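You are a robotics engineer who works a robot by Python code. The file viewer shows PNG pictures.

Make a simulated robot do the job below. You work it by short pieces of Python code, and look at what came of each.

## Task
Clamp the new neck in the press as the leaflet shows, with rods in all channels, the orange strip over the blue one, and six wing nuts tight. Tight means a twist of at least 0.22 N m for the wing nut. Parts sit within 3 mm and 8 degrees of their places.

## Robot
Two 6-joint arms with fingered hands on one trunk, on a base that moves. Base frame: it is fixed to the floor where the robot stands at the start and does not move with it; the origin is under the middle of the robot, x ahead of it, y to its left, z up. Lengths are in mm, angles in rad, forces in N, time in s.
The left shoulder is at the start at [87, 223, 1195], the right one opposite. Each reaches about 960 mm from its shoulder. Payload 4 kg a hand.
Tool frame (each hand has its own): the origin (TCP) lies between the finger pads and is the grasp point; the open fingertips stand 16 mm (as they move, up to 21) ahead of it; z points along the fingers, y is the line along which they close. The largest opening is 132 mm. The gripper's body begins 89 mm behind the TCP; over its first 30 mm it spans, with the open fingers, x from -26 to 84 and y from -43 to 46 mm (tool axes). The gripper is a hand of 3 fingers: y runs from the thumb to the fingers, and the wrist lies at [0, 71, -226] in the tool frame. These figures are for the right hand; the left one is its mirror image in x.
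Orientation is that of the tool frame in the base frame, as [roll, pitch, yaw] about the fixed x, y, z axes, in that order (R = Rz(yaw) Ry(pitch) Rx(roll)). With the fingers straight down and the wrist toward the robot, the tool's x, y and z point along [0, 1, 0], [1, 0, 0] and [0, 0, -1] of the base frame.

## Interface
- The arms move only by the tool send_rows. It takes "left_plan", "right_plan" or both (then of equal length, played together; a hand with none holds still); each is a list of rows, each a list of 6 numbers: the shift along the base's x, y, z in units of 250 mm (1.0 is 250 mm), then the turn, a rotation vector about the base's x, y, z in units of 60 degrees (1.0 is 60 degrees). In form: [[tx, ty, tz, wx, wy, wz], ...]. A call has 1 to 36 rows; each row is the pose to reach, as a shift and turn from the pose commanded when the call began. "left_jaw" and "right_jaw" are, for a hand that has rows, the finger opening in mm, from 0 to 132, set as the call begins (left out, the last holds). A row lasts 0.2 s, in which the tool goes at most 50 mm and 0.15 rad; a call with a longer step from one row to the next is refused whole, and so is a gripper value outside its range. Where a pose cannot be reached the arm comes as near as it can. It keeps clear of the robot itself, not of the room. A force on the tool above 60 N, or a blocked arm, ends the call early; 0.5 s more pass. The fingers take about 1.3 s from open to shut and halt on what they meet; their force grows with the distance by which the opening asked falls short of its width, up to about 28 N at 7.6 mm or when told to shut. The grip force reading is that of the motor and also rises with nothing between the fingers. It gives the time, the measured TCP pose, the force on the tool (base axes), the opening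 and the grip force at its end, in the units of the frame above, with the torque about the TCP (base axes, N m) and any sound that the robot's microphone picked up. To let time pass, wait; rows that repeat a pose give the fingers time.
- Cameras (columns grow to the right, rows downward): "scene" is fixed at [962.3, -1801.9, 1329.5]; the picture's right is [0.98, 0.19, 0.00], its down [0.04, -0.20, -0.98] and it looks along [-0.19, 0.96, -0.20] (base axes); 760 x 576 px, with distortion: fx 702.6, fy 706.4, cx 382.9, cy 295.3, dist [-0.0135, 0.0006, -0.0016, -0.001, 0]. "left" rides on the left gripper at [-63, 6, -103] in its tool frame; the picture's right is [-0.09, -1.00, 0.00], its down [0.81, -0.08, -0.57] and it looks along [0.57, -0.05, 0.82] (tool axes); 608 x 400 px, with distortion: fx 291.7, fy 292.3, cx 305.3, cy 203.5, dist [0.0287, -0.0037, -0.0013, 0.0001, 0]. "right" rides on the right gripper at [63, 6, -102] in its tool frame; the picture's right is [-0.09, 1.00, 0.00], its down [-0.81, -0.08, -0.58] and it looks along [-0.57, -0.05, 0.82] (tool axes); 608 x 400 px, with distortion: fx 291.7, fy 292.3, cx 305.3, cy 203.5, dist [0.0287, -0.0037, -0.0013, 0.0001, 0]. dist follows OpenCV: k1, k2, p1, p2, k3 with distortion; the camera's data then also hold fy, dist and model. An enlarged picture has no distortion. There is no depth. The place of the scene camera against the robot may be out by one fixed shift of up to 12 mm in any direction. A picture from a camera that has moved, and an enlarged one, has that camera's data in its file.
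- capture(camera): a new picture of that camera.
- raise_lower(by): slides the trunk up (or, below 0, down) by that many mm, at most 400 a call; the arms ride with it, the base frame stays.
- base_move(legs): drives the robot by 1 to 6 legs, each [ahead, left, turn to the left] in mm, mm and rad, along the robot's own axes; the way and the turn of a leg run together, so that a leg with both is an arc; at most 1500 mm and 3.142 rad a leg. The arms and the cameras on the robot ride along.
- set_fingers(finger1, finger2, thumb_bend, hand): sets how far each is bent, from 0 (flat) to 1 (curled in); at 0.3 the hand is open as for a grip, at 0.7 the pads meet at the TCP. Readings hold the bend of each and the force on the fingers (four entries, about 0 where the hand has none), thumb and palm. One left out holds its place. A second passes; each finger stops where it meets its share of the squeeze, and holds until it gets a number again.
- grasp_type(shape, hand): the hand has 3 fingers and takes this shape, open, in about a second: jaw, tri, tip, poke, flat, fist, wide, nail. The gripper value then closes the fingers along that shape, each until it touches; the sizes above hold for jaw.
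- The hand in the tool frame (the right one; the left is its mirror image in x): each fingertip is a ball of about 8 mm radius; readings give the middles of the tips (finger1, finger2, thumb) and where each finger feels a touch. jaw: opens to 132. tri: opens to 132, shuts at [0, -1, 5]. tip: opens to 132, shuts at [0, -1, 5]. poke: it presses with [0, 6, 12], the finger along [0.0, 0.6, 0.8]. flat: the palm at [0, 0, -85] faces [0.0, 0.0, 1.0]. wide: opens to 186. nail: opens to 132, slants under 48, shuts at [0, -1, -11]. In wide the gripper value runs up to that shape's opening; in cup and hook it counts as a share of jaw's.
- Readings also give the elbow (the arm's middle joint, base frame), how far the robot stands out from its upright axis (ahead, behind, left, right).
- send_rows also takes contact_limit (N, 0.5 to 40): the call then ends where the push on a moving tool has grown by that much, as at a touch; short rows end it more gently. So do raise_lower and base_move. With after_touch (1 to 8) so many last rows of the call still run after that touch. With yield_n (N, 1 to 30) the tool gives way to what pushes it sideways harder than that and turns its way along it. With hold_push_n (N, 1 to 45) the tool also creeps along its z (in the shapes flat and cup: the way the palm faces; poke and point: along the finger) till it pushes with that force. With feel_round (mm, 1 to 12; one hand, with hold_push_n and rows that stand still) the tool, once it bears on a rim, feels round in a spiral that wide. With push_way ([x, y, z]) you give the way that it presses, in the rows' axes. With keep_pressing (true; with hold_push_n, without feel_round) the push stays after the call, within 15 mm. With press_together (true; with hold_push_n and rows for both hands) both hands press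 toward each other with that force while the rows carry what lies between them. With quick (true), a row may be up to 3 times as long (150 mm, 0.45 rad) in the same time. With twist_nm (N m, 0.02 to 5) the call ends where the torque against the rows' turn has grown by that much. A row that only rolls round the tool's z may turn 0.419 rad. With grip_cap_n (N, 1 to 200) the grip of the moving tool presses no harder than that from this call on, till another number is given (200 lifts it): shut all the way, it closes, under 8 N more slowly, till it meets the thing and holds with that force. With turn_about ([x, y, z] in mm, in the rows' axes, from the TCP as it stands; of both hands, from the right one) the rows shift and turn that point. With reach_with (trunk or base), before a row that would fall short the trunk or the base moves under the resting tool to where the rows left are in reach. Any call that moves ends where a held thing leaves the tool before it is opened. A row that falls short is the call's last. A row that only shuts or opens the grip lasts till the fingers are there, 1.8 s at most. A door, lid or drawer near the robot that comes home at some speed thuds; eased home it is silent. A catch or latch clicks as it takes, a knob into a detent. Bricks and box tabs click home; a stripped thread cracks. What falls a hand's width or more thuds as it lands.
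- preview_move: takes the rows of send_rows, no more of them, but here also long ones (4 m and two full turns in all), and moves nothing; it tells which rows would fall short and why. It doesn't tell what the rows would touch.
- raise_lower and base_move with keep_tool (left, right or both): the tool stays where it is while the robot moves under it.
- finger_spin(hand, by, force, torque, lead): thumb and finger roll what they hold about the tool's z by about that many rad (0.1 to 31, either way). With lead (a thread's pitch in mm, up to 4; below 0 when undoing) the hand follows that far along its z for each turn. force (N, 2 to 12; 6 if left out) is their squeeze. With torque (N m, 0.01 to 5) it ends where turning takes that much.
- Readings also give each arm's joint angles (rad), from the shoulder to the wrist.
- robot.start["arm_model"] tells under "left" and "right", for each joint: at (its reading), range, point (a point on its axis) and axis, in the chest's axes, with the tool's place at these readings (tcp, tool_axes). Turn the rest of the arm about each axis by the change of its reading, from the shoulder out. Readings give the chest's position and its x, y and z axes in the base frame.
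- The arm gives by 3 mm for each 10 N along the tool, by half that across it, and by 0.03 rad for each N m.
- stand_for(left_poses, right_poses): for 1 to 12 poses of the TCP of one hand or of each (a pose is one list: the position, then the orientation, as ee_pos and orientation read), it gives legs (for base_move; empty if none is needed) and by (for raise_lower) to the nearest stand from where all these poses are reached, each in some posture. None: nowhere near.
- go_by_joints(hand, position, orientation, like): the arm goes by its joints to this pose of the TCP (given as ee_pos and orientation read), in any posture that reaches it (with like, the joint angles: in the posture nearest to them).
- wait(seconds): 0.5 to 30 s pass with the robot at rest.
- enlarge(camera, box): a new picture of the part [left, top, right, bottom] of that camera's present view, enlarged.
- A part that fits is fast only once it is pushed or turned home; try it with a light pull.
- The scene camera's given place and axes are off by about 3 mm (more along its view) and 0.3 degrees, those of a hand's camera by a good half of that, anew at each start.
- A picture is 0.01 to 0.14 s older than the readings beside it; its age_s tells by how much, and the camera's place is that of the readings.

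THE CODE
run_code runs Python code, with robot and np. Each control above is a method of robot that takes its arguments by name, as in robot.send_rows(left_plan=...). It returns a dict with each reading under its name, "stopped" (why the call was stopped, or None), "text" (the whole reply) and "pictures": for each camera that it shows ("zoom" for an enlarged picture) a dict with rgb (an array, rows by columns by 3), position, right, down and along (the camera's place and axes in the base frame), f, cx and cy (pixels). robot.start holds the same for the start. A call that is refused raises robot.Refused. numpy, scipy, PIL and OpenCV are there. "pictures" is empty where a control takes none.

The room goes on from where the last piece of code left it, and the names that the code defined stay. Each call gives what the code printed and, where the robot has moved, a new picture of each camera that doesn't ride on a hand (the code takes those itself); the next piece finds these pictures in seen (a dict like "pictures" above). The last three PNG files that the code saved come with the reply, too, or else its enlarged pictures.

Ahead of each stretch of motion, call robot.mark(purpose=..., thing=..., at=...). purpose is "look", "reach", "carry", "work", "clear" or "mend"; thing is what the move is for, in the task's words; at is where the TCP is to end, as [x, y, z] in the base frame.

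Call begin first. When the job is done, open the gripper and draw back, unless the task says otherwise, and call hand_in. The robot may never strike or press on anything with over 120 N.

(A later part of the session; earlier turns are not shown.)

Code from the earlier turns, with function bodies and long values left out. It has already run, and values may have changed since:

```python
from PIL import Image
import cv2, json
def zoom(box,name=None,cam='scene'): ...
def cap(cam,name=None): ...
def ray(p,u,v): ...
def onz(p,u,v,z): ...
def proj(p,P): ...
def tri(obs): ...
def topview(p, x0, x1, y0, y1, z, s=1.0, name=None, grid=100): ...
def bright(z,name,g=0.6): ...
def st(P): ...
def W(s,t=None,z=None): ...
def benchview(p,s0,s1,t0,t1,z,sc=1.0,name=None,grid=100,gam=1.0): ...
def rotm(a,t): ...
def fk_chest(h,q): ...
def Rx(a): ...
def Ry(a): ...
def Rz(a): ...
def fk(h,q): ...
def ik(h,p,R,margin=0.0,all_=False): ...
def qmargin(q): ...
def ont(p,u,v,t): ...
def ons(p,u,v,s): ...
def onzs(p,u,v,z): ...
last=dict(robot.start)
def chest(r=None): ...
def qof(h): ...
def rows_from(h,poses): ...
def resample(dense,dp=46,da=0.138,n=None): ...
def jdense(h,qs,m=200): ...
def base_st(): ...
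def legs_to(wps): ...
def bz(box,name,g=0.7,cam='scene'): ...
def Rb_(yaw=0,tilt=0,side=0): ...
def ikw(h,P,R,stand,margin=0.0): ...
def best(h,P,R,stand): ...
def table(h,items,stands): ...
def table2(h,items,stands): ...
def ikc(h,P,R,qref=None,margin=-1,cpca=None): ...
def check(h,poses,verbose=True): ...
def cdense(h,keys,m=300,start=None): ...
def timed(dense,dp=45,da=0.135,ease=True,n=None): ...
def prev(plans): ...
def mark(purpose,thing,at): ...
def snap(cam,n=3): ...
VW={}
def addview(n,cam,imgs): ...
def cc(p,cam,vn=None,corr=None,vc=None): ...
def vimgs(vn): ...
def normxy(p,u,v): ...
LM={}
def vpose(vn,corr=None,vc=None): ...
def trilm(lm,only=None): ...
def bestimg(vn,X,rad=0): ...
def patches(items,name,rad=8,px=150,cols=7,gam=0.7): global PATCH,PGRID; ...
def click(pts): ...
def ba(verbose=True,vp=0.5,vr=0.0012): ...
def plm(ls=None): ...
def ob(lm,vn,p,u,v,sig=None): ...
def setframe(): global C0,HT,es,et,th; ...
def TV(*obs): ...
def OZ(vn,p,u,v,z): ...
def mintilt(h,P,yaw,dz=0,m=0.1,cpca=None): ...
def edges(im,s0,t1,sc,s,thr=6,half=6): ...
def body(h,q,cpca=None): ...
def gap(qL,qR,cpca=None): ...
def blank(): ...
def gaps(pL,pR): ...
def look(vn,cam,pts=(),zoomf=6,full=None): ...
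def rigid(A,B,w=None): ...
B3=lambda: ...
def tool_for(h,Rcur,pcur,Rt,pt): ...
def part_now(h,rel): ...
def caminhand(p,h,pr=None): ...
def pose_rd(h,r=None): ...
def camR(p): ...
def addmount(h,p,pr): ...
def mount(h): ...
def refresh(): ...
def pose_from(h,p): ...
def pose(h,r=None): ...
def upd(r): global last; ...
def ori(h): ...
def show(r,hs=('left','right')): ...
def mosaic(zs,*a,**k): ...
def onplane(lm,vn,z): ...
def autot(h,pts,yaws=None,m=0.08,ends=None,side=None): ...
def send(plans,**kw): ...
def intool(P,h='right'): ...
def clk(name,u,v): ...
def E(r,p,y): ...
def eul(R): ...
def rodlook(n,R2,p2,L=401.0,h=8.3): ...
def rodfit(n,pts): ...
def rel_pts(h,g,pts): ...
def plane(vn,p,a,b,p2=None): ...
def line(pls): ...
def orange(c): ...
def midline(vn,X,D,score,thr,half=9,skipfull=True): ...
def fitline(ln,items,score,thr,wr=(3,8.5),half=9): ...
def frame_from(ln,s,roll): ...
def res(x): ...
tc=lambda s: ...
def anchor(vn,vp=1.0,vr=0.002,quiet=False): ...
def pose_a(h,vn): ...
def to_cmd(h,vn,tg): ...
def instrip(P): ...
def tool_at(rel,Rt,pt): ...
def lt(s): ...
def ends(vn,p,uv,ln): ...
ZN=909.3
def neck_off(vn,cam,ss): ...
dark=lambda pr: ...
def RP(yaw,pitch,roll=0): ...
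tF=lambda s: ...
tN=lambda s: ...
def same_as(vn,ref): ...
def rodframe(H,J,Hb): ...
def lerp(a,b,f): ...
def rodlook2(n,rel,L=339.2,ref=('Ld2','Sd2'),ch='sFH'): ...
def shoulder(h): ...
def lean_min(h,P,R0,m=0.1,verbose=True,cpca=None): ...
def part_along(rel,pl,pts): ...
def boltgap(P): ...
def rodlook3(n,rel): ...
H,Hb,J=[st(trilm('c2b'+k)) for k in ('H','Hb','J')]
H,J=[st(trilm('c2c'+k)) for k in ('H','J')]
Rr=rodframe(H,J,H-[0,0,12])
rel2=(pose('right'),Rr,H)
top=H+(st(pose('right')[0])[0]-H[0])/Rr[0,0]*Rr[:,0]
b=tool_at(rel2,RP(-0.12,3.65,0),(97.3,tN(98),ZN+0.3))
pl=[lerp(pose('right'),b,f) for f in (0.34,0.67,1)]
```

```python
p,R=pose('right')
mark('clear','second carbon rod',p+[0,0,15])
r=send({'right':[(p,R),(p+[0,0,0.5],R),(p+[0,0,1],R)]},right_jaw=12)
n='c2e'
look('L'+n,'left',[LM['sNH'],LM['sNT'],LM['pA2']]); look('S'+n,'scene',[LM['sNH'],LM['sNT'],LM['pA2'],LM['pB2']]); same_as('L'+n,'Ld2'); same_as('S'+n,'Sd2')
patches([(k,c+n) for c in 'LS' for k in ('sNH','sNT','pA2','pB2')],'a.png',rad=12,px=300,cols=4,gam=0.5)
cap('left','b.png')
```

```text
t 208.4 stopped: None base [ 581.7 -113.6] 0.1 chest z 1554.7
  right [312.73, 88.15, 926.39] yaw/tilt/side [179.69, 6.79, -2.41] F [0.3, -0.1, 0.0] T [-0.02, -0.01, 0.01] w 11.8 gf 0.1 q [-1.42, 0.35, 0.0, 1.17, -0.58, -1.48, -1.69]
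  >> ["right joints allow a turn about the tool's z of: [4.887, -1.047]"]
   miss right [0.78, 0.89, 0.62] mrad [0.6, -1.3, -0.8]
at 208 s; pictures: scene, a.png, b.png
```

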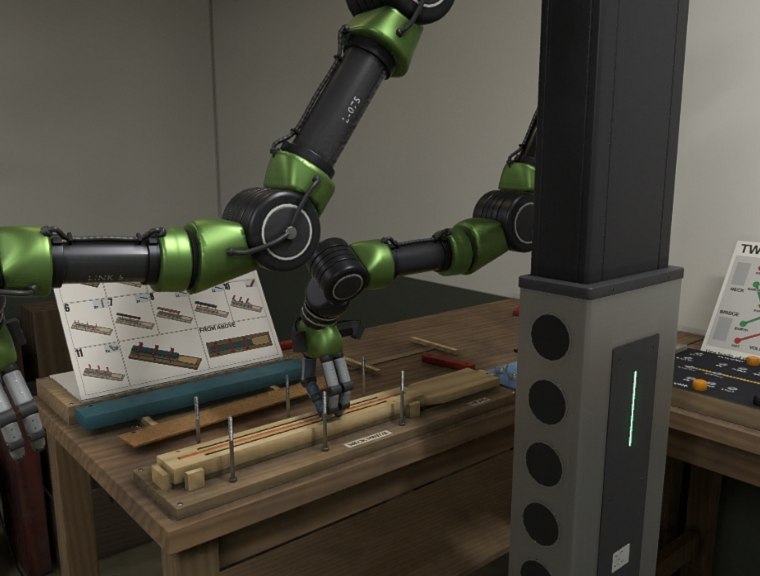

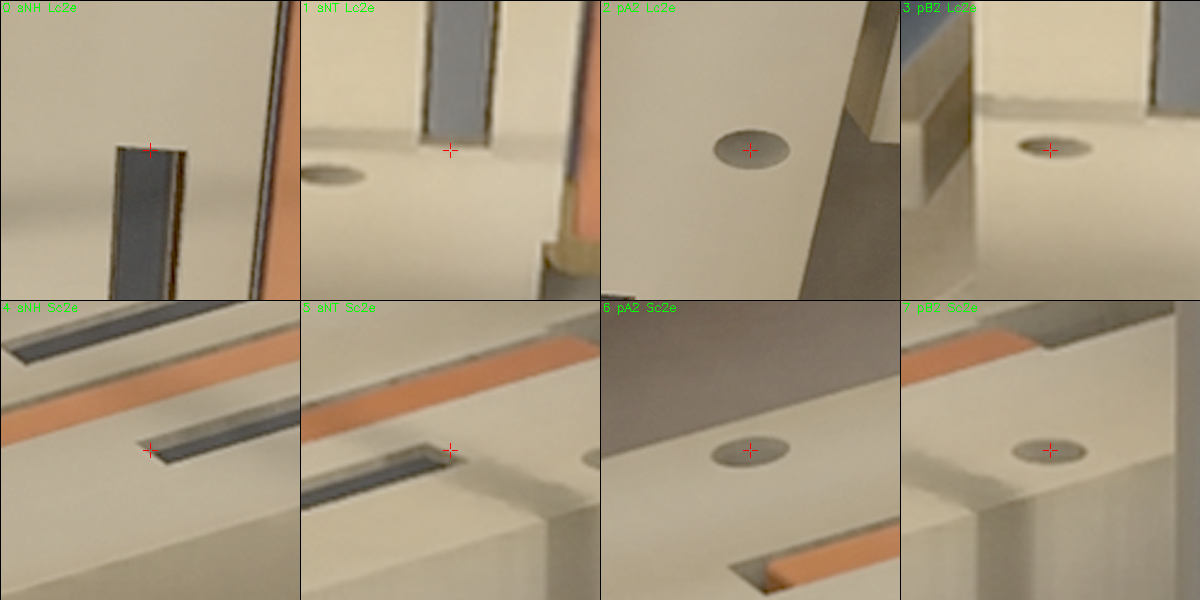

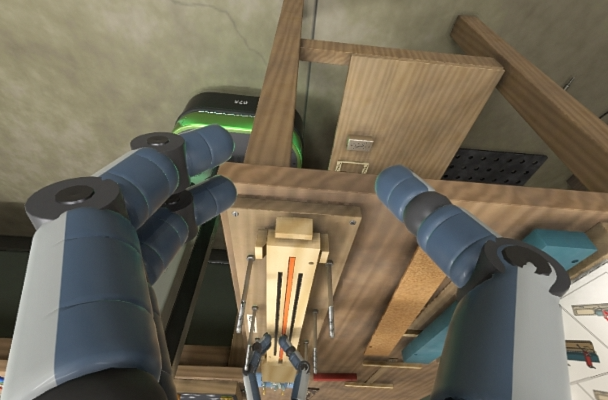

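```python
print(st(shoulder('right')),st(shoulder('left')))
def yawscan(h,P,tilt=0,yaws=range(-180,180,30),cpca=None):
    out=[]
    cp,ca=cpca or chest()
    for y in yaws:
        sols=[q for q in ik(h,ca.T@(W(*P)-cp),ca.T@Rb_(y,tilt),-1,all_=True) if q[3]>0.2]
        sols=[q for q in sols if (q[5]<0)]
        if not sols: out.append('     ---     '); continue
        q=max(sols,key=qmargin); el=st(ca@fk(h,q)[2]+cp)
        out.append(f'{qmargin(q):5.2f} r{q[6]:5.2f} ')
    print(f'{h[0]} {str(np.round(P).astype(int).tolist()):16}',*out)
print(' '*18,*[f'{y:^13}' for y in range(-180,180,30)])
for h in ('right','left'):
    for P in ((898,119,899),(898,119,950),(899,60,899),(899,60,950),(448,77,935),(448,77,1010),(73,123,935),(73,123,1010)): yawscan(h,P,5)
```

```text
[ 759.6  -24.1 1555.1] [ 399.6  -23.7 1554.2]
                       -180          -150          -120           -90           -60           -30            0            30            60            90            120           150     
r [898, 119, 899]   0.52 r 2.17   0.58 r 1.64   0.35 r 1.24   0.11 r 0.85  -0.05 r 0.42  -0.10 r-0.04  -0.03 r-0.50   0.15 r-0.92   0.41 r-1.31   0.57 r-1.72   0.51 r-2.30  -0.04 r 3.04 
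r [898, 119, 950]   0.39 r 2.24   0.41 r 1.72   0.24 r 1.32  -0.02 r 0.92  -0.19 r 0.46  -0.24 r-0.05  -0.16 r-0.55   0.02 r-0.99   0.29 r-1.39   0.41 r-1.80   0.38 r-2.37  -0.05 r 3.05 
r [899, 60, 899]    0.44 r 1.76   0.50 r 1.33   0.24 r 0.97   0.05 r 0.59  -0.04 r 0.18  -0.03 r-0.24   0.07 r-0.64   0.27 r-1.01   0.50 r-1.38   0.43 r-1.82   0.38 r-2.61   0.39 r 2.47 
r [899, 60, 950]    0.35 r 1.83   0.38 r 1.41   0.12 r 1.04  -0.08 r 0.64  -0.18 r 0.20  -0.17 r-0.26  -0.06 r-0.70   0.15 r-1.08   0.37 r-1.46   0.35 r-1.90   0.33 r-2.66   0.34 r 2.53 
r [448, 77, 935]    0.46 r-1.74   0.49 r-2.23   0.16 r-2.84   0.25 r 2.75   0.70 r 2.15   0.43 r 1.68   0.14 r 1.25  -0.08 r 0.79  -0.21 r 0.25  -0.20 r-0.33  -0.06 r-0.86   0.18 r-1.31 
r [448, 77, 1010]   0.29 r-1.87   0.49 r-2.33   0.12 r-2.88   0.20 r 2.80   0.53 r 2.26   0.25 r 1.81  -0.04 r 1.39  -0.28 r 0.91  -0.43 r 0.30  -0.41 r-0.39  -0.25 r-0.98   0.00 r-1.45 
r [73, 123, 935]        ---           ---           ---           ---           ---           ---           ---           ---           ---           ---           ---           ---     
r [73, 123, 1010]       ---           ---           ---           ---           ---           ---           ---           ---           ---           ---           ---           ---     
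l [898, 119, 899]   0.48 r-1.57   0.45 r-1.08       ---           ---           ---           ---       0.44 r 1.06   0.66 r 1.55   0.64 r 2.08   0.26 r 2.74   0.24 r-2.77   0.50 r-2.10 
l [898, 119, 950]   0.48 r-1.68   0.36 r-1.22   0.20 r-0.74   0.14 r-0.25   0.14 r 0.23   0.19 r 0.72   0.35 r 1.20   0.58 r 1.67   0.64 r 2.17   0.22 r 2.78   0.19 r-2.81   0.50 r-2.19 
l [899, 60, 899]    0.37 r-1.49   0.38 r-1.02       ---           ---           ---       0.29 r 0.71   0.53 r 1.19   0.55 r 1.67   0.53 r 2.21   0.11 r 2.90   0.38 r-2.62   0.39 r-2.00 
l [899, 60, 950]    0.37 r-1.60   0.28 r-1.14   0.12 r-0.66   0.06 r-0.16   0.07 r 0.34   0.17 r 0.84   0.36 r 1.31   0.55 r 1.77   0.53 r 2.29   0.08 r 2.92   0.32 r-2.68   0.39 r-2.09 
l [448, 77, 935]    0.39 r-1.97   0.42 r-1.50   0.22 r-1.12  -0.00 r-0.74  -0.13 r-0.32  -0.15 r 0.14  -0.06 r 0.59   0.12 r 0.98   0.39 r 1.35   0.40 r 1.77   0.37 r 2.42   0.21 r-2.79 
l [448, 77, 1010]   0.16 r-2.08   0.19 r-1.62   0.04 r-1.24  -0.20 r-0.84  -0.34 r-0.37  -0.37 r 0.17  -0.27 r 0.67  -0.06 r 1.10   0.20 r 1.47   0.17 r 1.88   0.15 r 2.50   0.15 r-2.83 
l [73, 123, 935]    0.57 r 1.89   0.58 r 2.42  -0.09 r 3.10   0.51 r-2.49   0.61 r-1.95   0.30 r-1.51   0.03 r-1.08  -0.17 r-0.60  -0.25 r-0.04  -0.18 r 0.53   0.00 r 1.03   0.27 r 1.46 
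l [73, 123, 1010]   0.39 r 2.01   0.46 r 2.50  -0.10 r 3.10   0.43 r-2.57   0.42 r-2.07   0.13 r-1.64  -0.15 r-1.22  -0.37 r-0.70  -0.46 r-0.04  -0.39 r 0.62  -0.19 r 1.16   0.09 r 1.59 
at 208 s; pictures: none, as the robot has not moved
```

```python
LM['tmp']=W(860,90,885)
print([v for v in VW if bestimg(v,LM['p1'],10) is not None and 'dist' not in bestimg(v,LM['p1'],10)[1]])
print([v for v in VW if bestimg(v,LM['p1'],10) is not None and 'dist' in bestimg(v,LM['p1'],10)[1]])
patches([('tmp','S')],'a.png',rad=75,px=900,cols=1,gam=0.7)
mosaic(vimgs('Re'),740,935,20,170,885,0.2,'b.png')
```

```text
['S', 'Lk', 'Sk', 'Ll', 'Sl', 'Lm', 'Lq', 'Lr2', 'Lr3', 'Lr4', 'Lt', 'Lu', 'Lx', 'Ly', 'Ld2', 'Lg2', 'Lc1', 'Lc1b', 'Lc1c', 'Lc1d', 'Lc1e', 'Lc2a', 'Lc2b', 'Lc2c', 'Lc2d']
['Re', 'Ra', 'Lb', 'Sm', 'Sn', 'So', 'Sq', 'Sr2', 'Sr3', 'Sr4', 'So1', 'St', 'Su', 'Sv', 'Sw', 'Sx', 'Sz', 'Sa', 'Sc2', 'Sd2', 'Sg2', 'Sc1', 'Sc1b', 'Sc1c', 'Sc1d', 'Sc1e', 'Lc1f', 'Sc1f', 'Si2', 'Li2', 'Sc2a', 'Sc2b', 'Sc2c', 'Sc2d', 'Lc2e', 'Sc2e']
at 208 s; pictures: a.png, b.png
```

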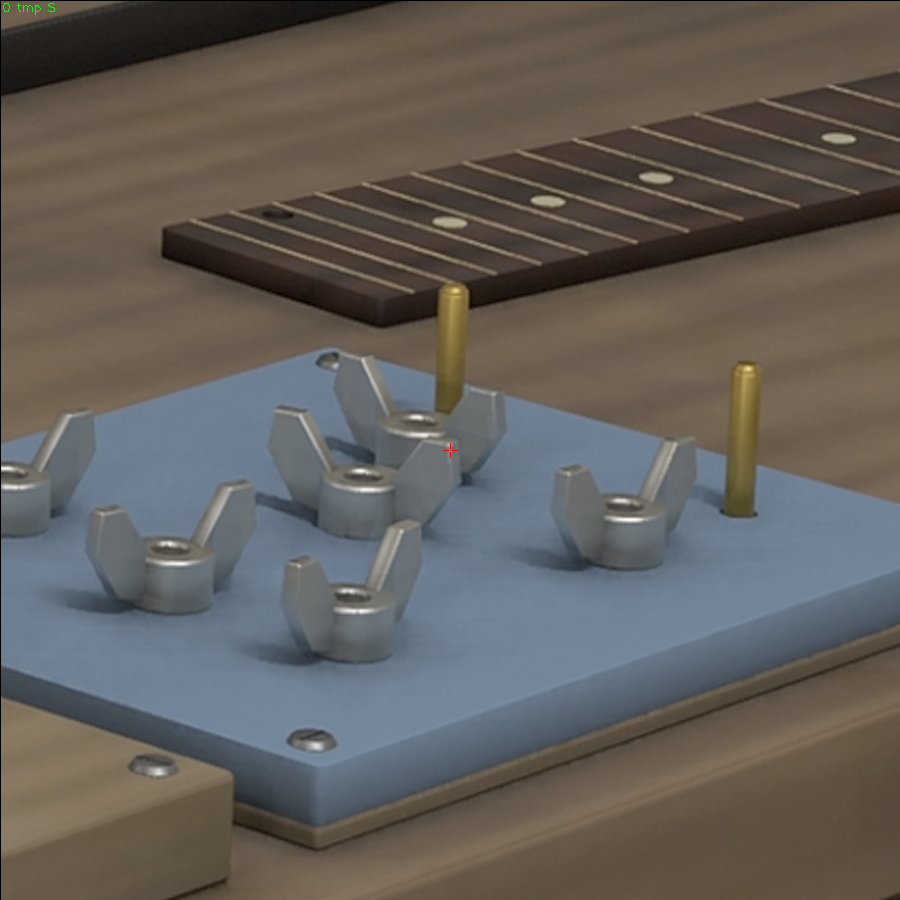

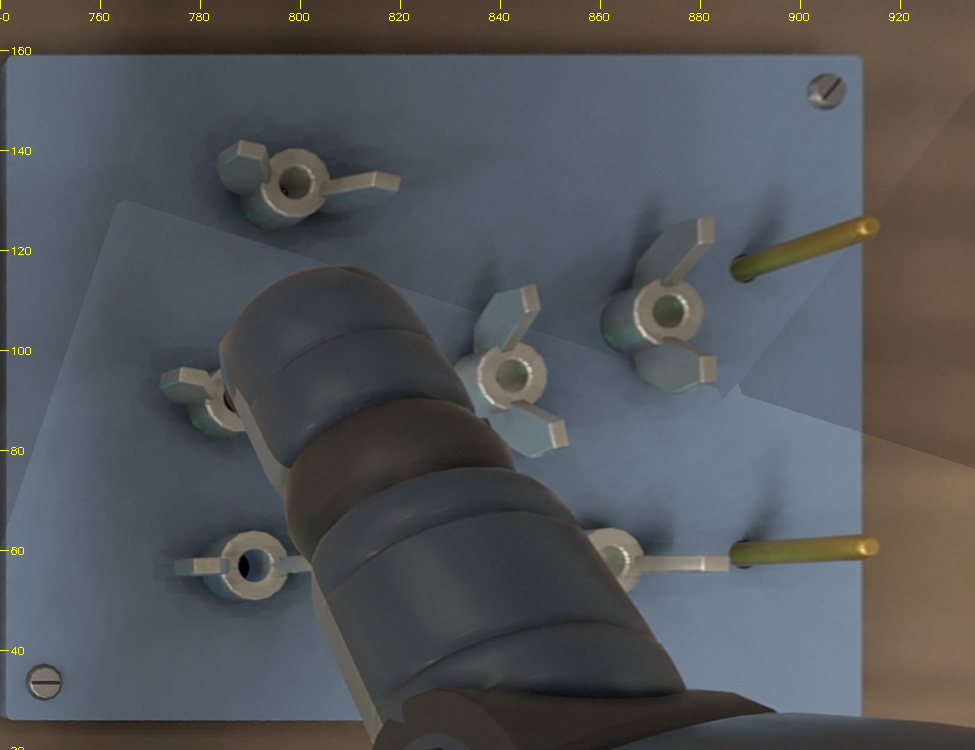

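```python
mark('reach','brass pin',W(899,60,899))
upd(robot.grasp_type(shape='tip',hand='left')); print(last['left_fingertips'],last['left_bend'])
cap('left','a.png')
```

```text
[[-12.2, 71.9, 5.7], [12.4, 72.8, 5.1], [0.6, -74.4, 4.4]] [0.31, 0.3, 0.3]
at 209 s; pictures: scene, a.png
```

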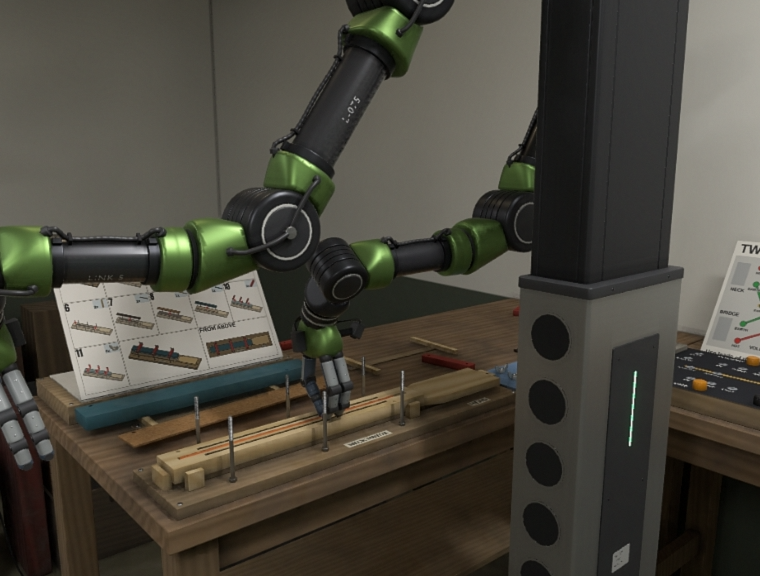

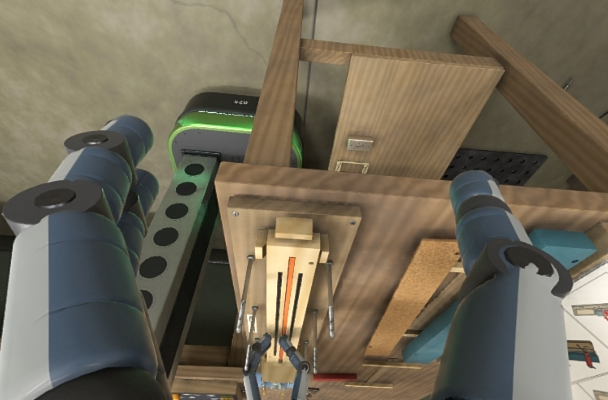

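```python
P=pose('right')[0]-[0,0,6]
p=cap('scene'); u,v=proj(p,P); bz([int(u-24),int(v-20),int(u+24),int(v+16)],'a.png',0.55,'scene')
p=cap('left'); u,v=proj(p,P); bz([int(u-21),int(v-16),int(u+21),int(v+12)],'b.png',0.55,'left')
bz([255,115,375,215],'c.png',0.55,'right')
```

```text
at 209 s; pictures: a.png, b.png, c.png
```

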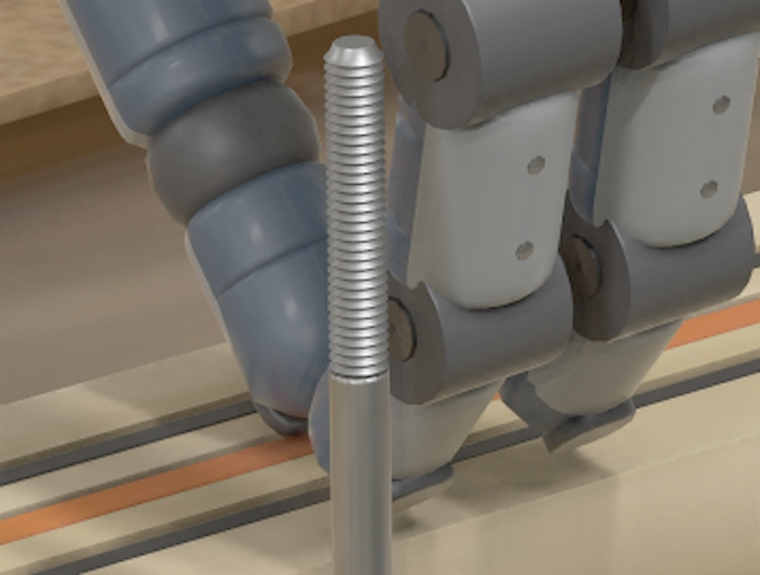

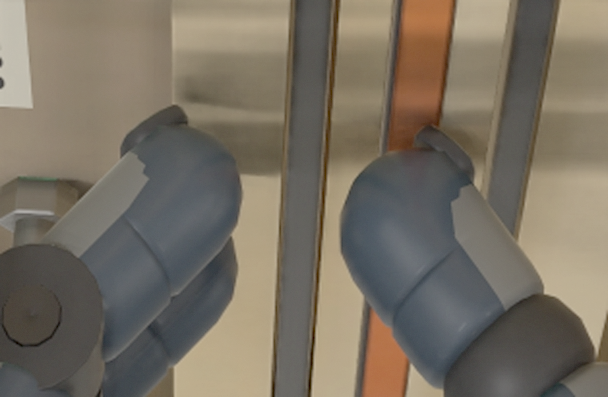

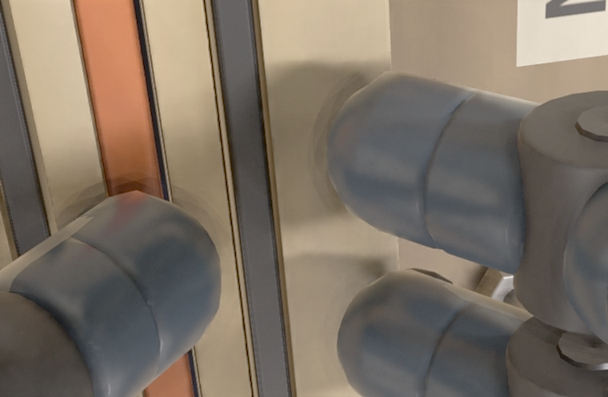

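```python
r=send({'left':[pose('left')]},left_jaw=5)
print(last['left_fingertips'],last['left_bend'])
bz([240,100,380,230],'a.png',0.55,'left')
```

```text
t 212.1 stopped: None base [ 581.7 -113.6] 0.1 chest z 1554.8
  left [-136.31, 97.79, 1000.41] yaw/tilt/side [-179.82, 0.15, -12.21] F [0.2, -0.6, 1.0] T [-0.03, -0.02, -0.02] w 5.0 gf 0.0 q [1.46, 0.47, 0.0, 1.18, 0.72, -1.71, 1.84]
  >> ["left joints allow a turn about the tool's z of: [0.524, -1.047]"]
   miss left [-0.01, 0.01, 0.11] mrad [0.0, -0.0, 0.0]
[[-12.4, 9.9, 5.0], [11.7, 8.8, 4.4], [0.4, -10.0, 3.8]] [0.69, 0.69, 0.69]
at 212 s; pictures: scene, a.png
```

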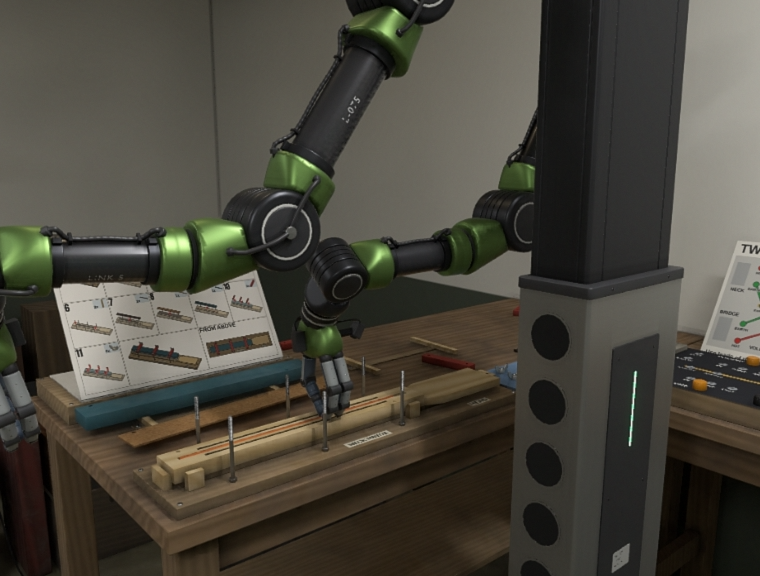

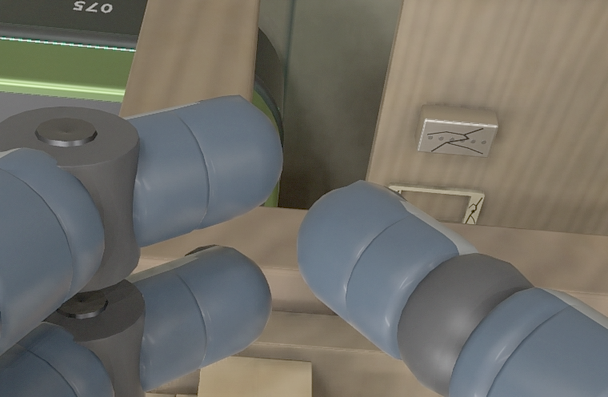

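```python
cp,ca=chest()
def qsol(h,P,R,fam=None):
    sols=[q for q in ik(h,ca.T@(W(*P)-cp),ca.T@R,-1,all_=True) if q[3]>0.2 and q[5]<0]
    return max(sols,key=qmargin) if sols else None
def elb(h,q): return st(ca@fk(h,q)[2]+cp).round(0).tolist()
QL={}
for nm,P,y in (('p1',(898,119,899),10),('p1h',(898,119,960),20),('p2',(899,60,899),10),('p2h',(899,60,960),20),('mid',(680,150,1000),45),('pB',(448,77,935),60),('pBh',(448,77,1005),60),('pB90',(448,77,935),90),('pA',(73,123,935),180),('midA',(420,280,1010),110)):
    q=qsol('left',P,Rb_(y,5)); QL[nm]=q; print(nm,round(qmargin(q),2),q.round(2).tolist(),elb('left',q))
for P,y,tl in (((1240,185,960),-7,15),((1330,100,1000),-7,15),((1330,20,1000),-30,15),((1330,20,1100),-60,40),((1250,-20,1200),-80,60),((1100,450,1100),0,50)):
    q=qsol('right',P,Rb_(y,tl))
    if q is None: print(P,None); continue
    print(P,round(qmargin(q),2),q.round(2).tolist(),elb('right',q),{k:round(gap(v,q)) for k,v in QL.items()})
```

```text
p1 0.56 [-1.21, 0.64, 0.0, 0.59, 0.61, -1.4, 1.23] [598.0, 60.0, 1278.0]
p1h 0.47 [-1.21, 0.51, 0.0, 1.0, 0.61, -1.53, 1.53] [563.0, 47.0, 1248.0]
p2 0.56 [-1.31, 0.55, 0.0, 0.76, 0.62, -1.4, 1.35] [580.0, 28.0, 1256.0]
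p2h 0.5 [-1.31, 0.45, 0.0, 1.1, 0.61, -1.51, 1.63] [552.0, 21.0, 1235.0]
mid 0.3 [-0.92, -0.06, 0.0, 1.89, 0.61, -1.71, 1.83] [374.0, -20.0, 1179.0]
pB 0.39 [-0.32, -0.65, 0.0, 2.14, 0.59, -1.62, 1.35] [298.0, -218.0, 1234.0]
pBh 0.22 [-0.32, -0.67, 0.0, 2.35, 0.61, -1.77, 1.46] [296.0, -224.0, 1238.0]
pB90 0.4 [-0.33, -0.73, 0.0, 2.16, 0.6, -1.27, 1.77] [288.0, -239.0, 1249.0]
pA 0.57 [1.23, -0.2, 0.0, 1.85, 0.58, -1.44, 1.89] [397.0, -43.0, 1180.0]
midA 0.41 [-0.04, -0.22, 0.0, 2.08, 0.56, -1.59, 2.05] [358.0, -76.0, 1181.0]
(1240, 185, 960) 0.13 [1.1, 0.31, 0.0, 1.33, -0.37, -1.87, -1.04] [936.0, 38.0, 1211.0] {'p1': 26, 'p1h': 3, 'p2': -17, 'p2h': -44, 'mid': 155, 'pB': 271, 'pBh': 271, 'pB90': 271, 'pA': 271, 'midA': 271}
(1330, 100, 1000) 0.19 [1.31, 0.47, 0.0, 1.2, -0.42, -1.82, -1.26] [999.0, 21.0, 1240.0] {'p1': 79, 'p1h': 59, 'p2': 43, 'p2h': 19, 'mid': 225, 'pB': 271, 'pBh': 271, 'pB90': 271, 'pA': 271, 'midA': 271}
(1330, 20, 1000) 0.07 [1.46, 0.44, 0.0, 1.25, -0.37, -1.94, -1.03] [993.0, -10.0, 1233.0] {'p1': 96, 'p1h': 74, 'p2': 54, 'p2h': 32, 'mid': 230, 'pB': 271, 'pBh': 271, 'pB90': 271, 'pA': 271, 'midA': 271}
(1330, 20, 1100) -0.02 [1.56, 0.24, 0.0, 1.78, 0.0, -2.03, -0.51] [928.0, -30.0, 1202.0] {'p1': 76, 'p1h': 54, 'p2': 26, 'p2h': 2, 'mid': 177, 'pB': 271, 'pBh': 271, 'pB90': 271, 'pA': 271, 'midA': 271}
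(1250, -20, 1200) 0.06 [1.63, -0.08, 0.0, 2.36, 0.09, -1.94, -0.19] [809.0, -32.0, 1179.0] {'p1': 32, 'p1h': 34, 'p2': -13, 'p2h': -6, 'mid': 91, 'pB': 258, 'pBh': 241, 'pB90': 258, 'pA': 253, 'midA': 271}
(1100, 450, 1100) 0.18 [0.7, 0.26, 0.0, 1.7, 0.12, -1.83, -0.66] [887.0, 70.0, 1204.0] {'p1': -25, 'p1h': -37, 'p2': -51, 'p2h': -95, 'mid': 98, 'pB': 271, 'pBh': 271, 'pB90': 271, 'pA': 271, 'midA': 271}
at 212 s; pictures: none, as the robot has not moved
```

```python
PIN=np.array([6.0,-1.0,4.5])   # pinch point between finger2 and thumb, left tool frame
def pin_pose(P,yaw,tilt=4.0):
    R=Rb_(yaw,tilt); return W(*P)-R@PIN,R
p1=st(LM['p1']); p2=st(LM['p2'])
kR=[(W(313,89,960),Rb_(180,4)),(W(340,110,1008),Rb_(178,3))]+[lean_min('right',P,Rb_(y,4)) for P,y in (((440,180,1015),158),((600,280,1010),115),((820,330,1005),58),((1090,270,1010),12))]+[lean_min('right',(1350,110,1020),Rb_(-7,10),m=0.15)]
plR=timed(cdense('right',kR),dp=47,da=0.14)
hovL=pin_pose(p1+[0,0,24],20)
kL=[lean_min('left',P,Rb_(y,3)) for P,y in (((90,200,1030),165),((400,290,1030),112),((680,215,1015),58),((865,130,970),24))]+[hovL]
plL=timed(cdense('left',kL),dp=47,da=0.14)
print(len(plR),len(plL)); check('right',plR); check('left',plL)
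d=36-len(plL); plL2=[pose('left')]*d+plL
g=gaps(plL2,plR); ok=prev({'left':plL2,'right':plR})
```

```text
[440, 180, 1015] lean 0.0 z.a -0.01 [-1.17, 0.1, 0.0, 1.76, -0.65, -1.79, -1.75]
   [600, 280, 1010] lean 5.0 z.a 0.09 [-0.73, -0.04, 0.0, 1.9, -0.66, -1.9, -1.46]
   [820, 330, 1005] lean 19.0 z.a 0.35 [-0.13, -0.16, 0.0, 1.99, -0.6, -1.89, -0.96]
   [1090, 270, 1010] lean 21.0 z.a 0.39 [0.62, -0.03, 0.0, 1.87, -0.56, -1.9, -0.9]
   [1350, 110, 1020] lean 0.0 z.a 0.06 [1.27, 0.57, 0.0, 1.09, -0.49, -1.86, -1.24]
   [90, 200, 1030] lean 0.0 z.a -0.02 [1.03, -0.1, 0.0, 2.02, 0.62, -1.69, 2.0]
   [400, 290, 1030] lean 0.0 z.a -0.02 [0.05, -0.2, 0.0, 2.11, 0.6, -1.65, 2.04]
   [680, 215, 1015] lean 0.0 z.a -0.02 [-0.77, 0.03, 0.0, 1.84, 0.63, -1.68, 1.92]
   [865, 130, 970] lean 0.0 z.a -0.01 [-1.15, 0.41, 0.0, 1.19, 0.64, -1.6, 1.59]
32 27
  right: 32 rows, min margin 0.09 at 12, max dq 0.17, elbow z>= 1179, end q [1.27, 0.57, 0.0, 1.09, -0.49, -1.86, -1.24]
  left: 27 rows, min margin 0.28 at 1, max dq 0.23, elbow z>= 1178, end q [-1.2, 0.57, 0.0, 0.81, 0.63, -1.43, 1.44]
  arm gap 33 at 0
every row is in reach
at 212 s; pictures: scene
```

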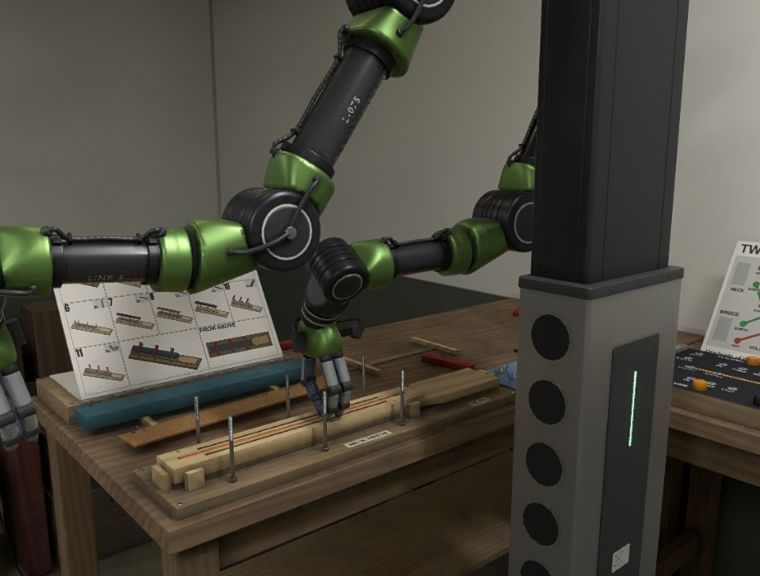

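```python
mark('reach','brass pin',pin_pose(p1-[0,0,5],20)[0])
r=send({'left':plL2,'right':plR},left_jaw=16,right_jaw=80)
look('Lp1','left',[LM[k] for k in ('p1','p2','trF','trN','b2N','sTF','sTN')]); look('Rp1','right',[LM[k] for k in ('fB','b3N','b3F')])
cap('left','b.png');cap('right','c.png')
patches([(k,'Lp1') for k in ('p1','p2','trF','trN','b2N','sTF','sTN')]+[('fB','Rp1')],'a.png',rad=10,px=240,cols=4)
```

```text
t 220.6 stopped: None base [ 581.8 -113.7] 0.1 chest z 1554.8
  left [904.77, 121.62, 929.87] yaw/tilt/side [20.19, 3.85, -0.27] F [-0.3, 0.2, 0.1] T [0.04, -0.05, 0.02] w 16.6 gf 0.1 q [-1.19, 0.55, 0.0, 0.86, 0.64, -1.46, 1.46]
  right [1351.77, 109.18, 1021.62] yaw/tilt/side [-7.09, 10.06, -0.23] F [0.6, -0.6, -1.0] T [0.03, -0.0, 0.02] w 79.4 gf 0.1 q [1.27, 0.55, 0.0, 1.15, -0.5, -1.89, -1.26]
  >> ["left joints allow a turn about the tool's z of: [0.524, -1.396]", "right joints allow a turn about the tool's z of: [0.175, -1.745]"]
   miss left [1.72, -0.19, 1.38] mrad [-4.0, 3.5, 3.7]
   miss right [1.77, -0.82, 1.62] mrad [1.5, 3.8, -0.8]
at 221 s; pictures: scene, b.png, c.png, a.png
```

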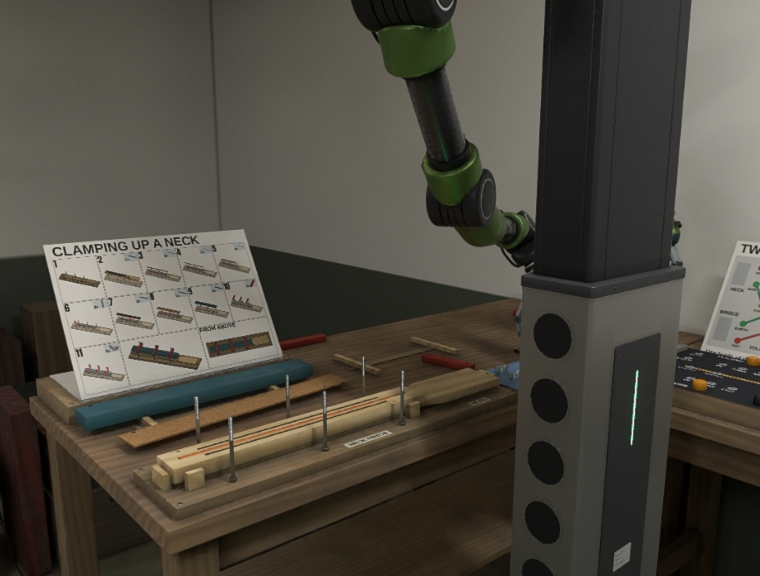

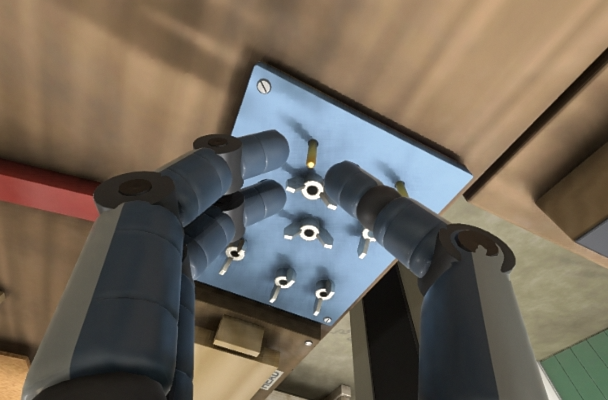

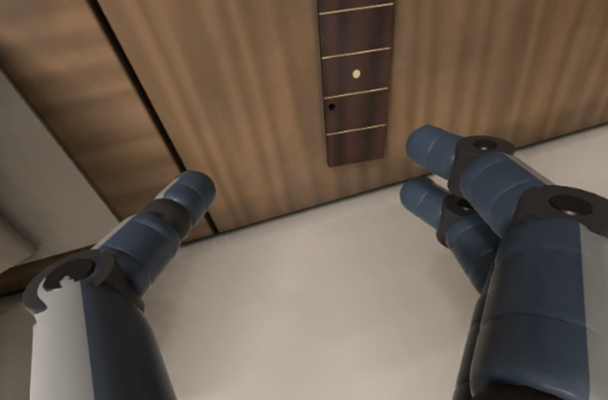

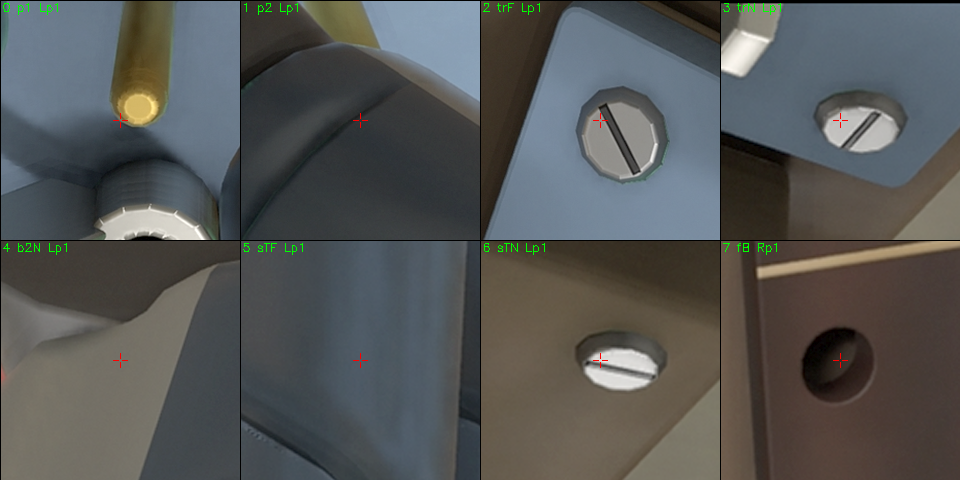

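```python
click([(620,138),(860,130),(620,370),(838,365)]); anchor('Lp1')
click([(138,106)]); print(st(trilm('p1')).round(2),st(LM['p1']).round(2))
LM['p1']=trilm('p1'); anchor('Lp1'); LM['p1']=trilm('p1'); p1=st(LM['p1']); print(p1)
LM['p1b']=W(p1[0],p1[1],873); LM['p2b']=W(p2[0],p2[1],873)
look('Lp1','left',[LM['p1b'],LM['p2b']])
patches([(k,v) for k in ('p1b','p2b') for v in ('Lp1','Re','S')],'a.png',rad=8,px=240,cols=3)
print(st(pose_a('left','Lp1')[0]),st(pose('left')[0]),last['left_fingertips'],last['left_bend'])
# draw the tips as the model has them
p=zoom([240,110,390,230],cam='left'); im=(255*(p['rgb']/255.)**0.6).astype(np.uint8).copy(); pc=cc(p,'left'); P0,R0=pose('left')
for tp in last['left_fingertips']:
    X=P0+R0@np.array(tp); u,v=proj(pc,X); rr=8*pc['f']/((X-pc['position'])@pc['along']); cv2.circle(im,(int(u),int(v)),int(rr),(255,0,0),1)
Image.fromarray(im).save('b.png')
```

```text
Lp1 3 pts [-1.38, -1.03, -0.83] [0.5, -1.0, 0.2] res [-0.1, -0.2, -0.3, 0.2, 0.2, -0.1]
[899.2 120.  898.9] [897.6 119.1 899.9]
Lp1 4 pts [-1.38, -0.64, -0.99] [1.9, -1.0, 0.4] res [0.0, -0.9, -0.2, -0.1, 0.2, -0.1, -0.2, 1.0]
[899.1 119.9 899. ]
[905.3 123.5 930.3] [904.8 121.6 929.9] [[-12.4, 15.8, 4.8], [12.1, 15.9, 5.6], [0.3, -16.8, 3.9]] [0.65, 0.65, 0.65]
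at 221 s; pictures: a.png, b.png
```

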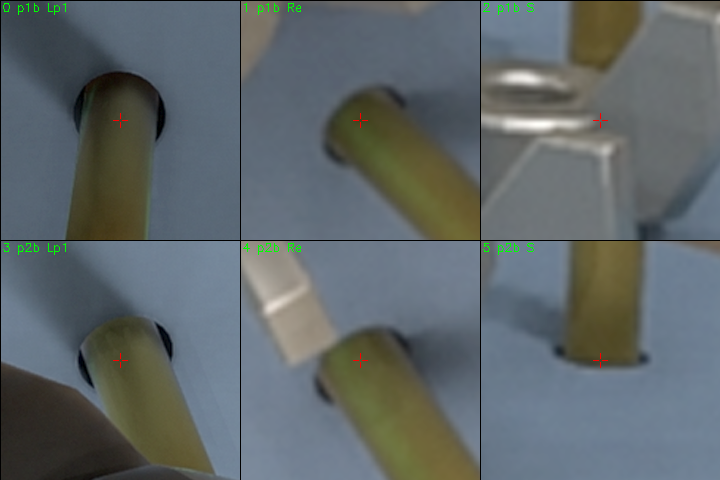

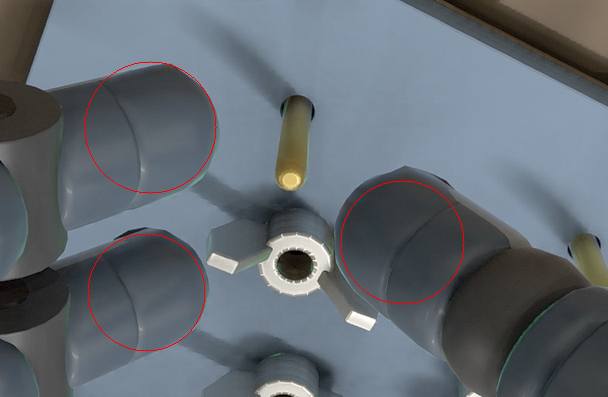

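```python
PIN=np.array([6.27,-0.1,4.5])
b=to_cmd('left','Lp1',pin_pose(p1-[0,0,5.5],20))
p0=pose('left'); a=(b[0]+[0,0,20],b[1])
pl=[lerp(p0,a,0.5),a]+[(b[0]+[0,0,k],b[1]) for k in (15,10,6,3,0)]
r=send({'left':pl},contact_limit=2.5,grip_cap_n=3)
def pin_in_tool(vn,X): 
    P0,R0=pose_a('left',vn); return (R0.T@(X-P0)).round(2)
look('Lp2','left',[LM[k] for k in ('p1','p1b','p2','p2b','trF','trN','sTN')])
patches([(k,'Lp2') for k in ('p1','p1b','p2','trF','trN','sTN')],'a.png',rad=8,px=240,cols=3)
bz([240,110,390,230],'b.png',0.6,'left')
```

```text
t 223.0 stopped: None base [ 581.7 -113.6] 0.1 chest z 1554.7
  left [903.16, 120.77, 896.89] yaw/tilt/side [20.05, 3.96, 0.08] F [0.2, 0.1, 0.3] T [-0.02, -0.01, -0.01] w 16.6 gf 0.0 q [-1.2, 0.59, 0.0, 0.69, 0.65, -1.34, 1.37]
  >> ["left joints allow a turn about the tool's z of: [0.349, -1.396]"]
   miss left [-1.39, 0.79, -0.67] mrad [1.1, -3.0, -0.2]
at 223 s; pictures: scene, a.png, b.png
```

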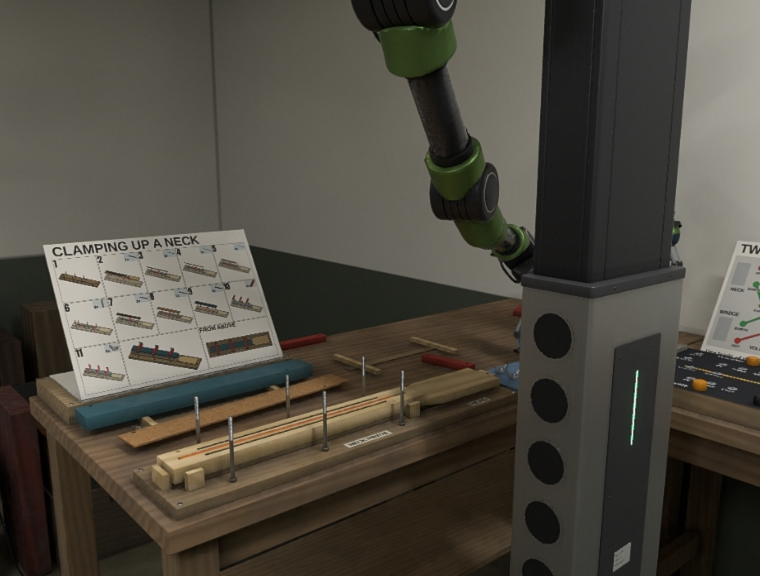

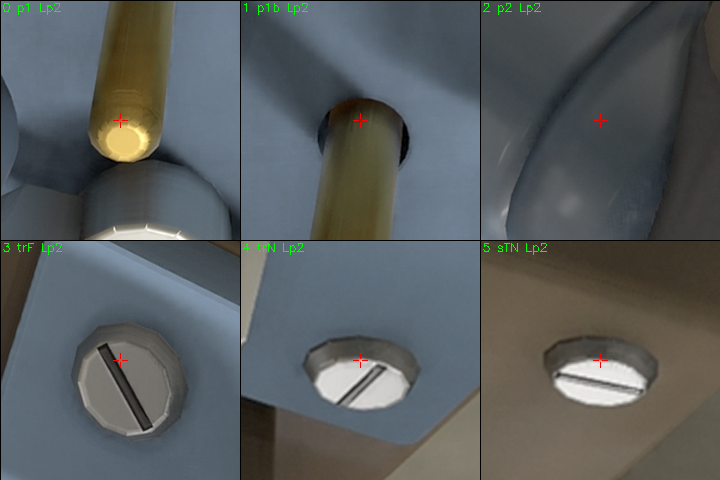

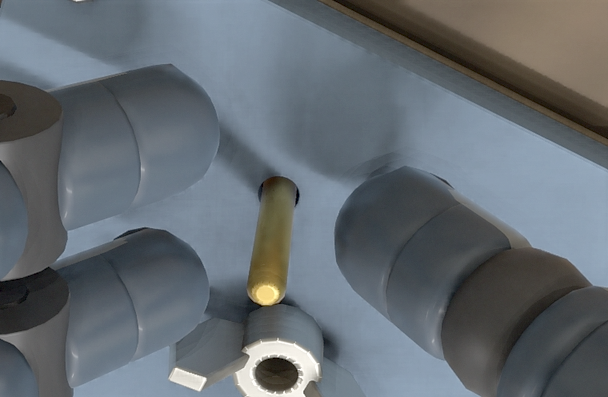

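```python
click([(124,143),(125,387),(361,384),(600,383)]); anchor('Lp2')
print('top',pin_in_tool('Lp2',LM['p1']),'at pinch',pin_in_tool('Lp2',LM['p1']-[0,0,5.5]),'want',PIN)
print(st(pose_a('left','Lp2')[0]))
```

```text
Lp2 4 pts [-0.28, -1.42, -0.49] [1.3, 0.5, -0.6] res [-0.3, 0.4, 0.1, -0.4, -0.1, -0.3, 0.3, 0.2]
top [ 5.6  0.4 -2.6] at pinch [ 5.7 -0.   2.9] want [ 6.3 -0.1  4.5]
[904.5 121.7 896.4]
at 223 s; pictures: none, as the robot has not moved
```

```python
p,R=pose('left')
r=send({'left':[(p+R@[-0.55,0.1,0],R)]})
upd(robot.set_fingers(hand='left',finger1=0.6,finger2=0.71,thumb_bend=0.71))
def rep(h='left'): print(round(last['clock'],1),last[h+'_bend'],last[h+'_fingertips'],last.get(h+'_touch'),last[h+'_finger forces'],last[h+'_force'])
rep()
bz([270,140,350,215],'a.png',0.6,'left')
```

```text
t 223.3 stopped: None base [ 581.7 -113.6] 0.1 chest z 1554.7
  left [903.15, 120.76, 896.8] yaw/tilt/side [20.05, 3.96, 0.07] F [0.5, 0.4, 0.7] T [-0.02, -0.0, -0.01] w 16.6 gf 0.1 q [-1.2, 0.59, 0.0, 0.69, 0.65, -1.34, 1.37]
  >> ["left joints allow a turn about the tool's z of: [0.349, -1.396]"]
   miss left [-0.49, -0.29, -0.1] mrad [-0.0, 0.2, 0.0]
224.7 [0.61, 0.67, 0.68] [[-12.2, 22.9, 4.9], [12.5, 13.2, 4.9], [-0.7, -13.3, 4.8]] None [0.0, 0.0, 0.0, 0.1, 0.0, 0.0] [0.1, 0.1, 0.0]
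at 225 s; pictures: scene, a.png
```

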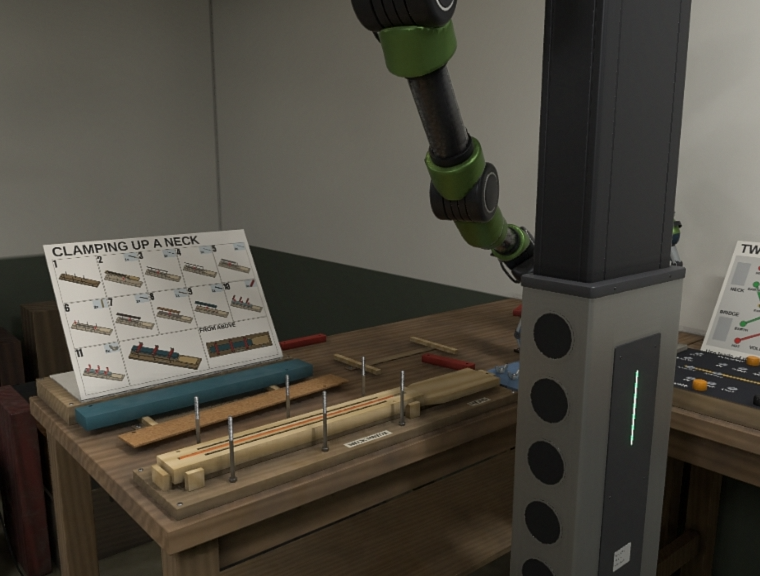

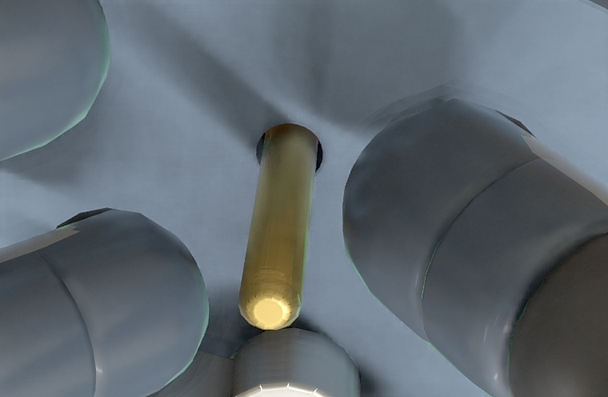

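```python
print(last['text'][:200])
upd(robot.wait(seconds=1.0)); rep()
bz([270,140,350,215],'a.png',0.6,'left')
```

```text
clock: 224.7
left_ee_pos: [1009.9, -283.3, 896.7]
left_orientation: [3.07, 0.002, -1.893]
left_force: [0.1, 0.1, 0.0]
left_mean force: [-0.04, 0.07, -0.14]
left_torque: [-0.02, -0.01, 0.01]
left_width
225.7 [0.6, 0.7, 0.7] [[-12.9, 24.7, 4.6], [12.2, 8.4, 5.4], [0.2, -7.8, 4.0]] [None, [6.8, 3.5, 4.0], [3.8, -1.1, 4.8]] [0.0, 0.6, 0.0, 0.0, 0.7, 0.0] [0.6, 0.7, 0.0]
at 226 s; pictures: scene, a.png
```

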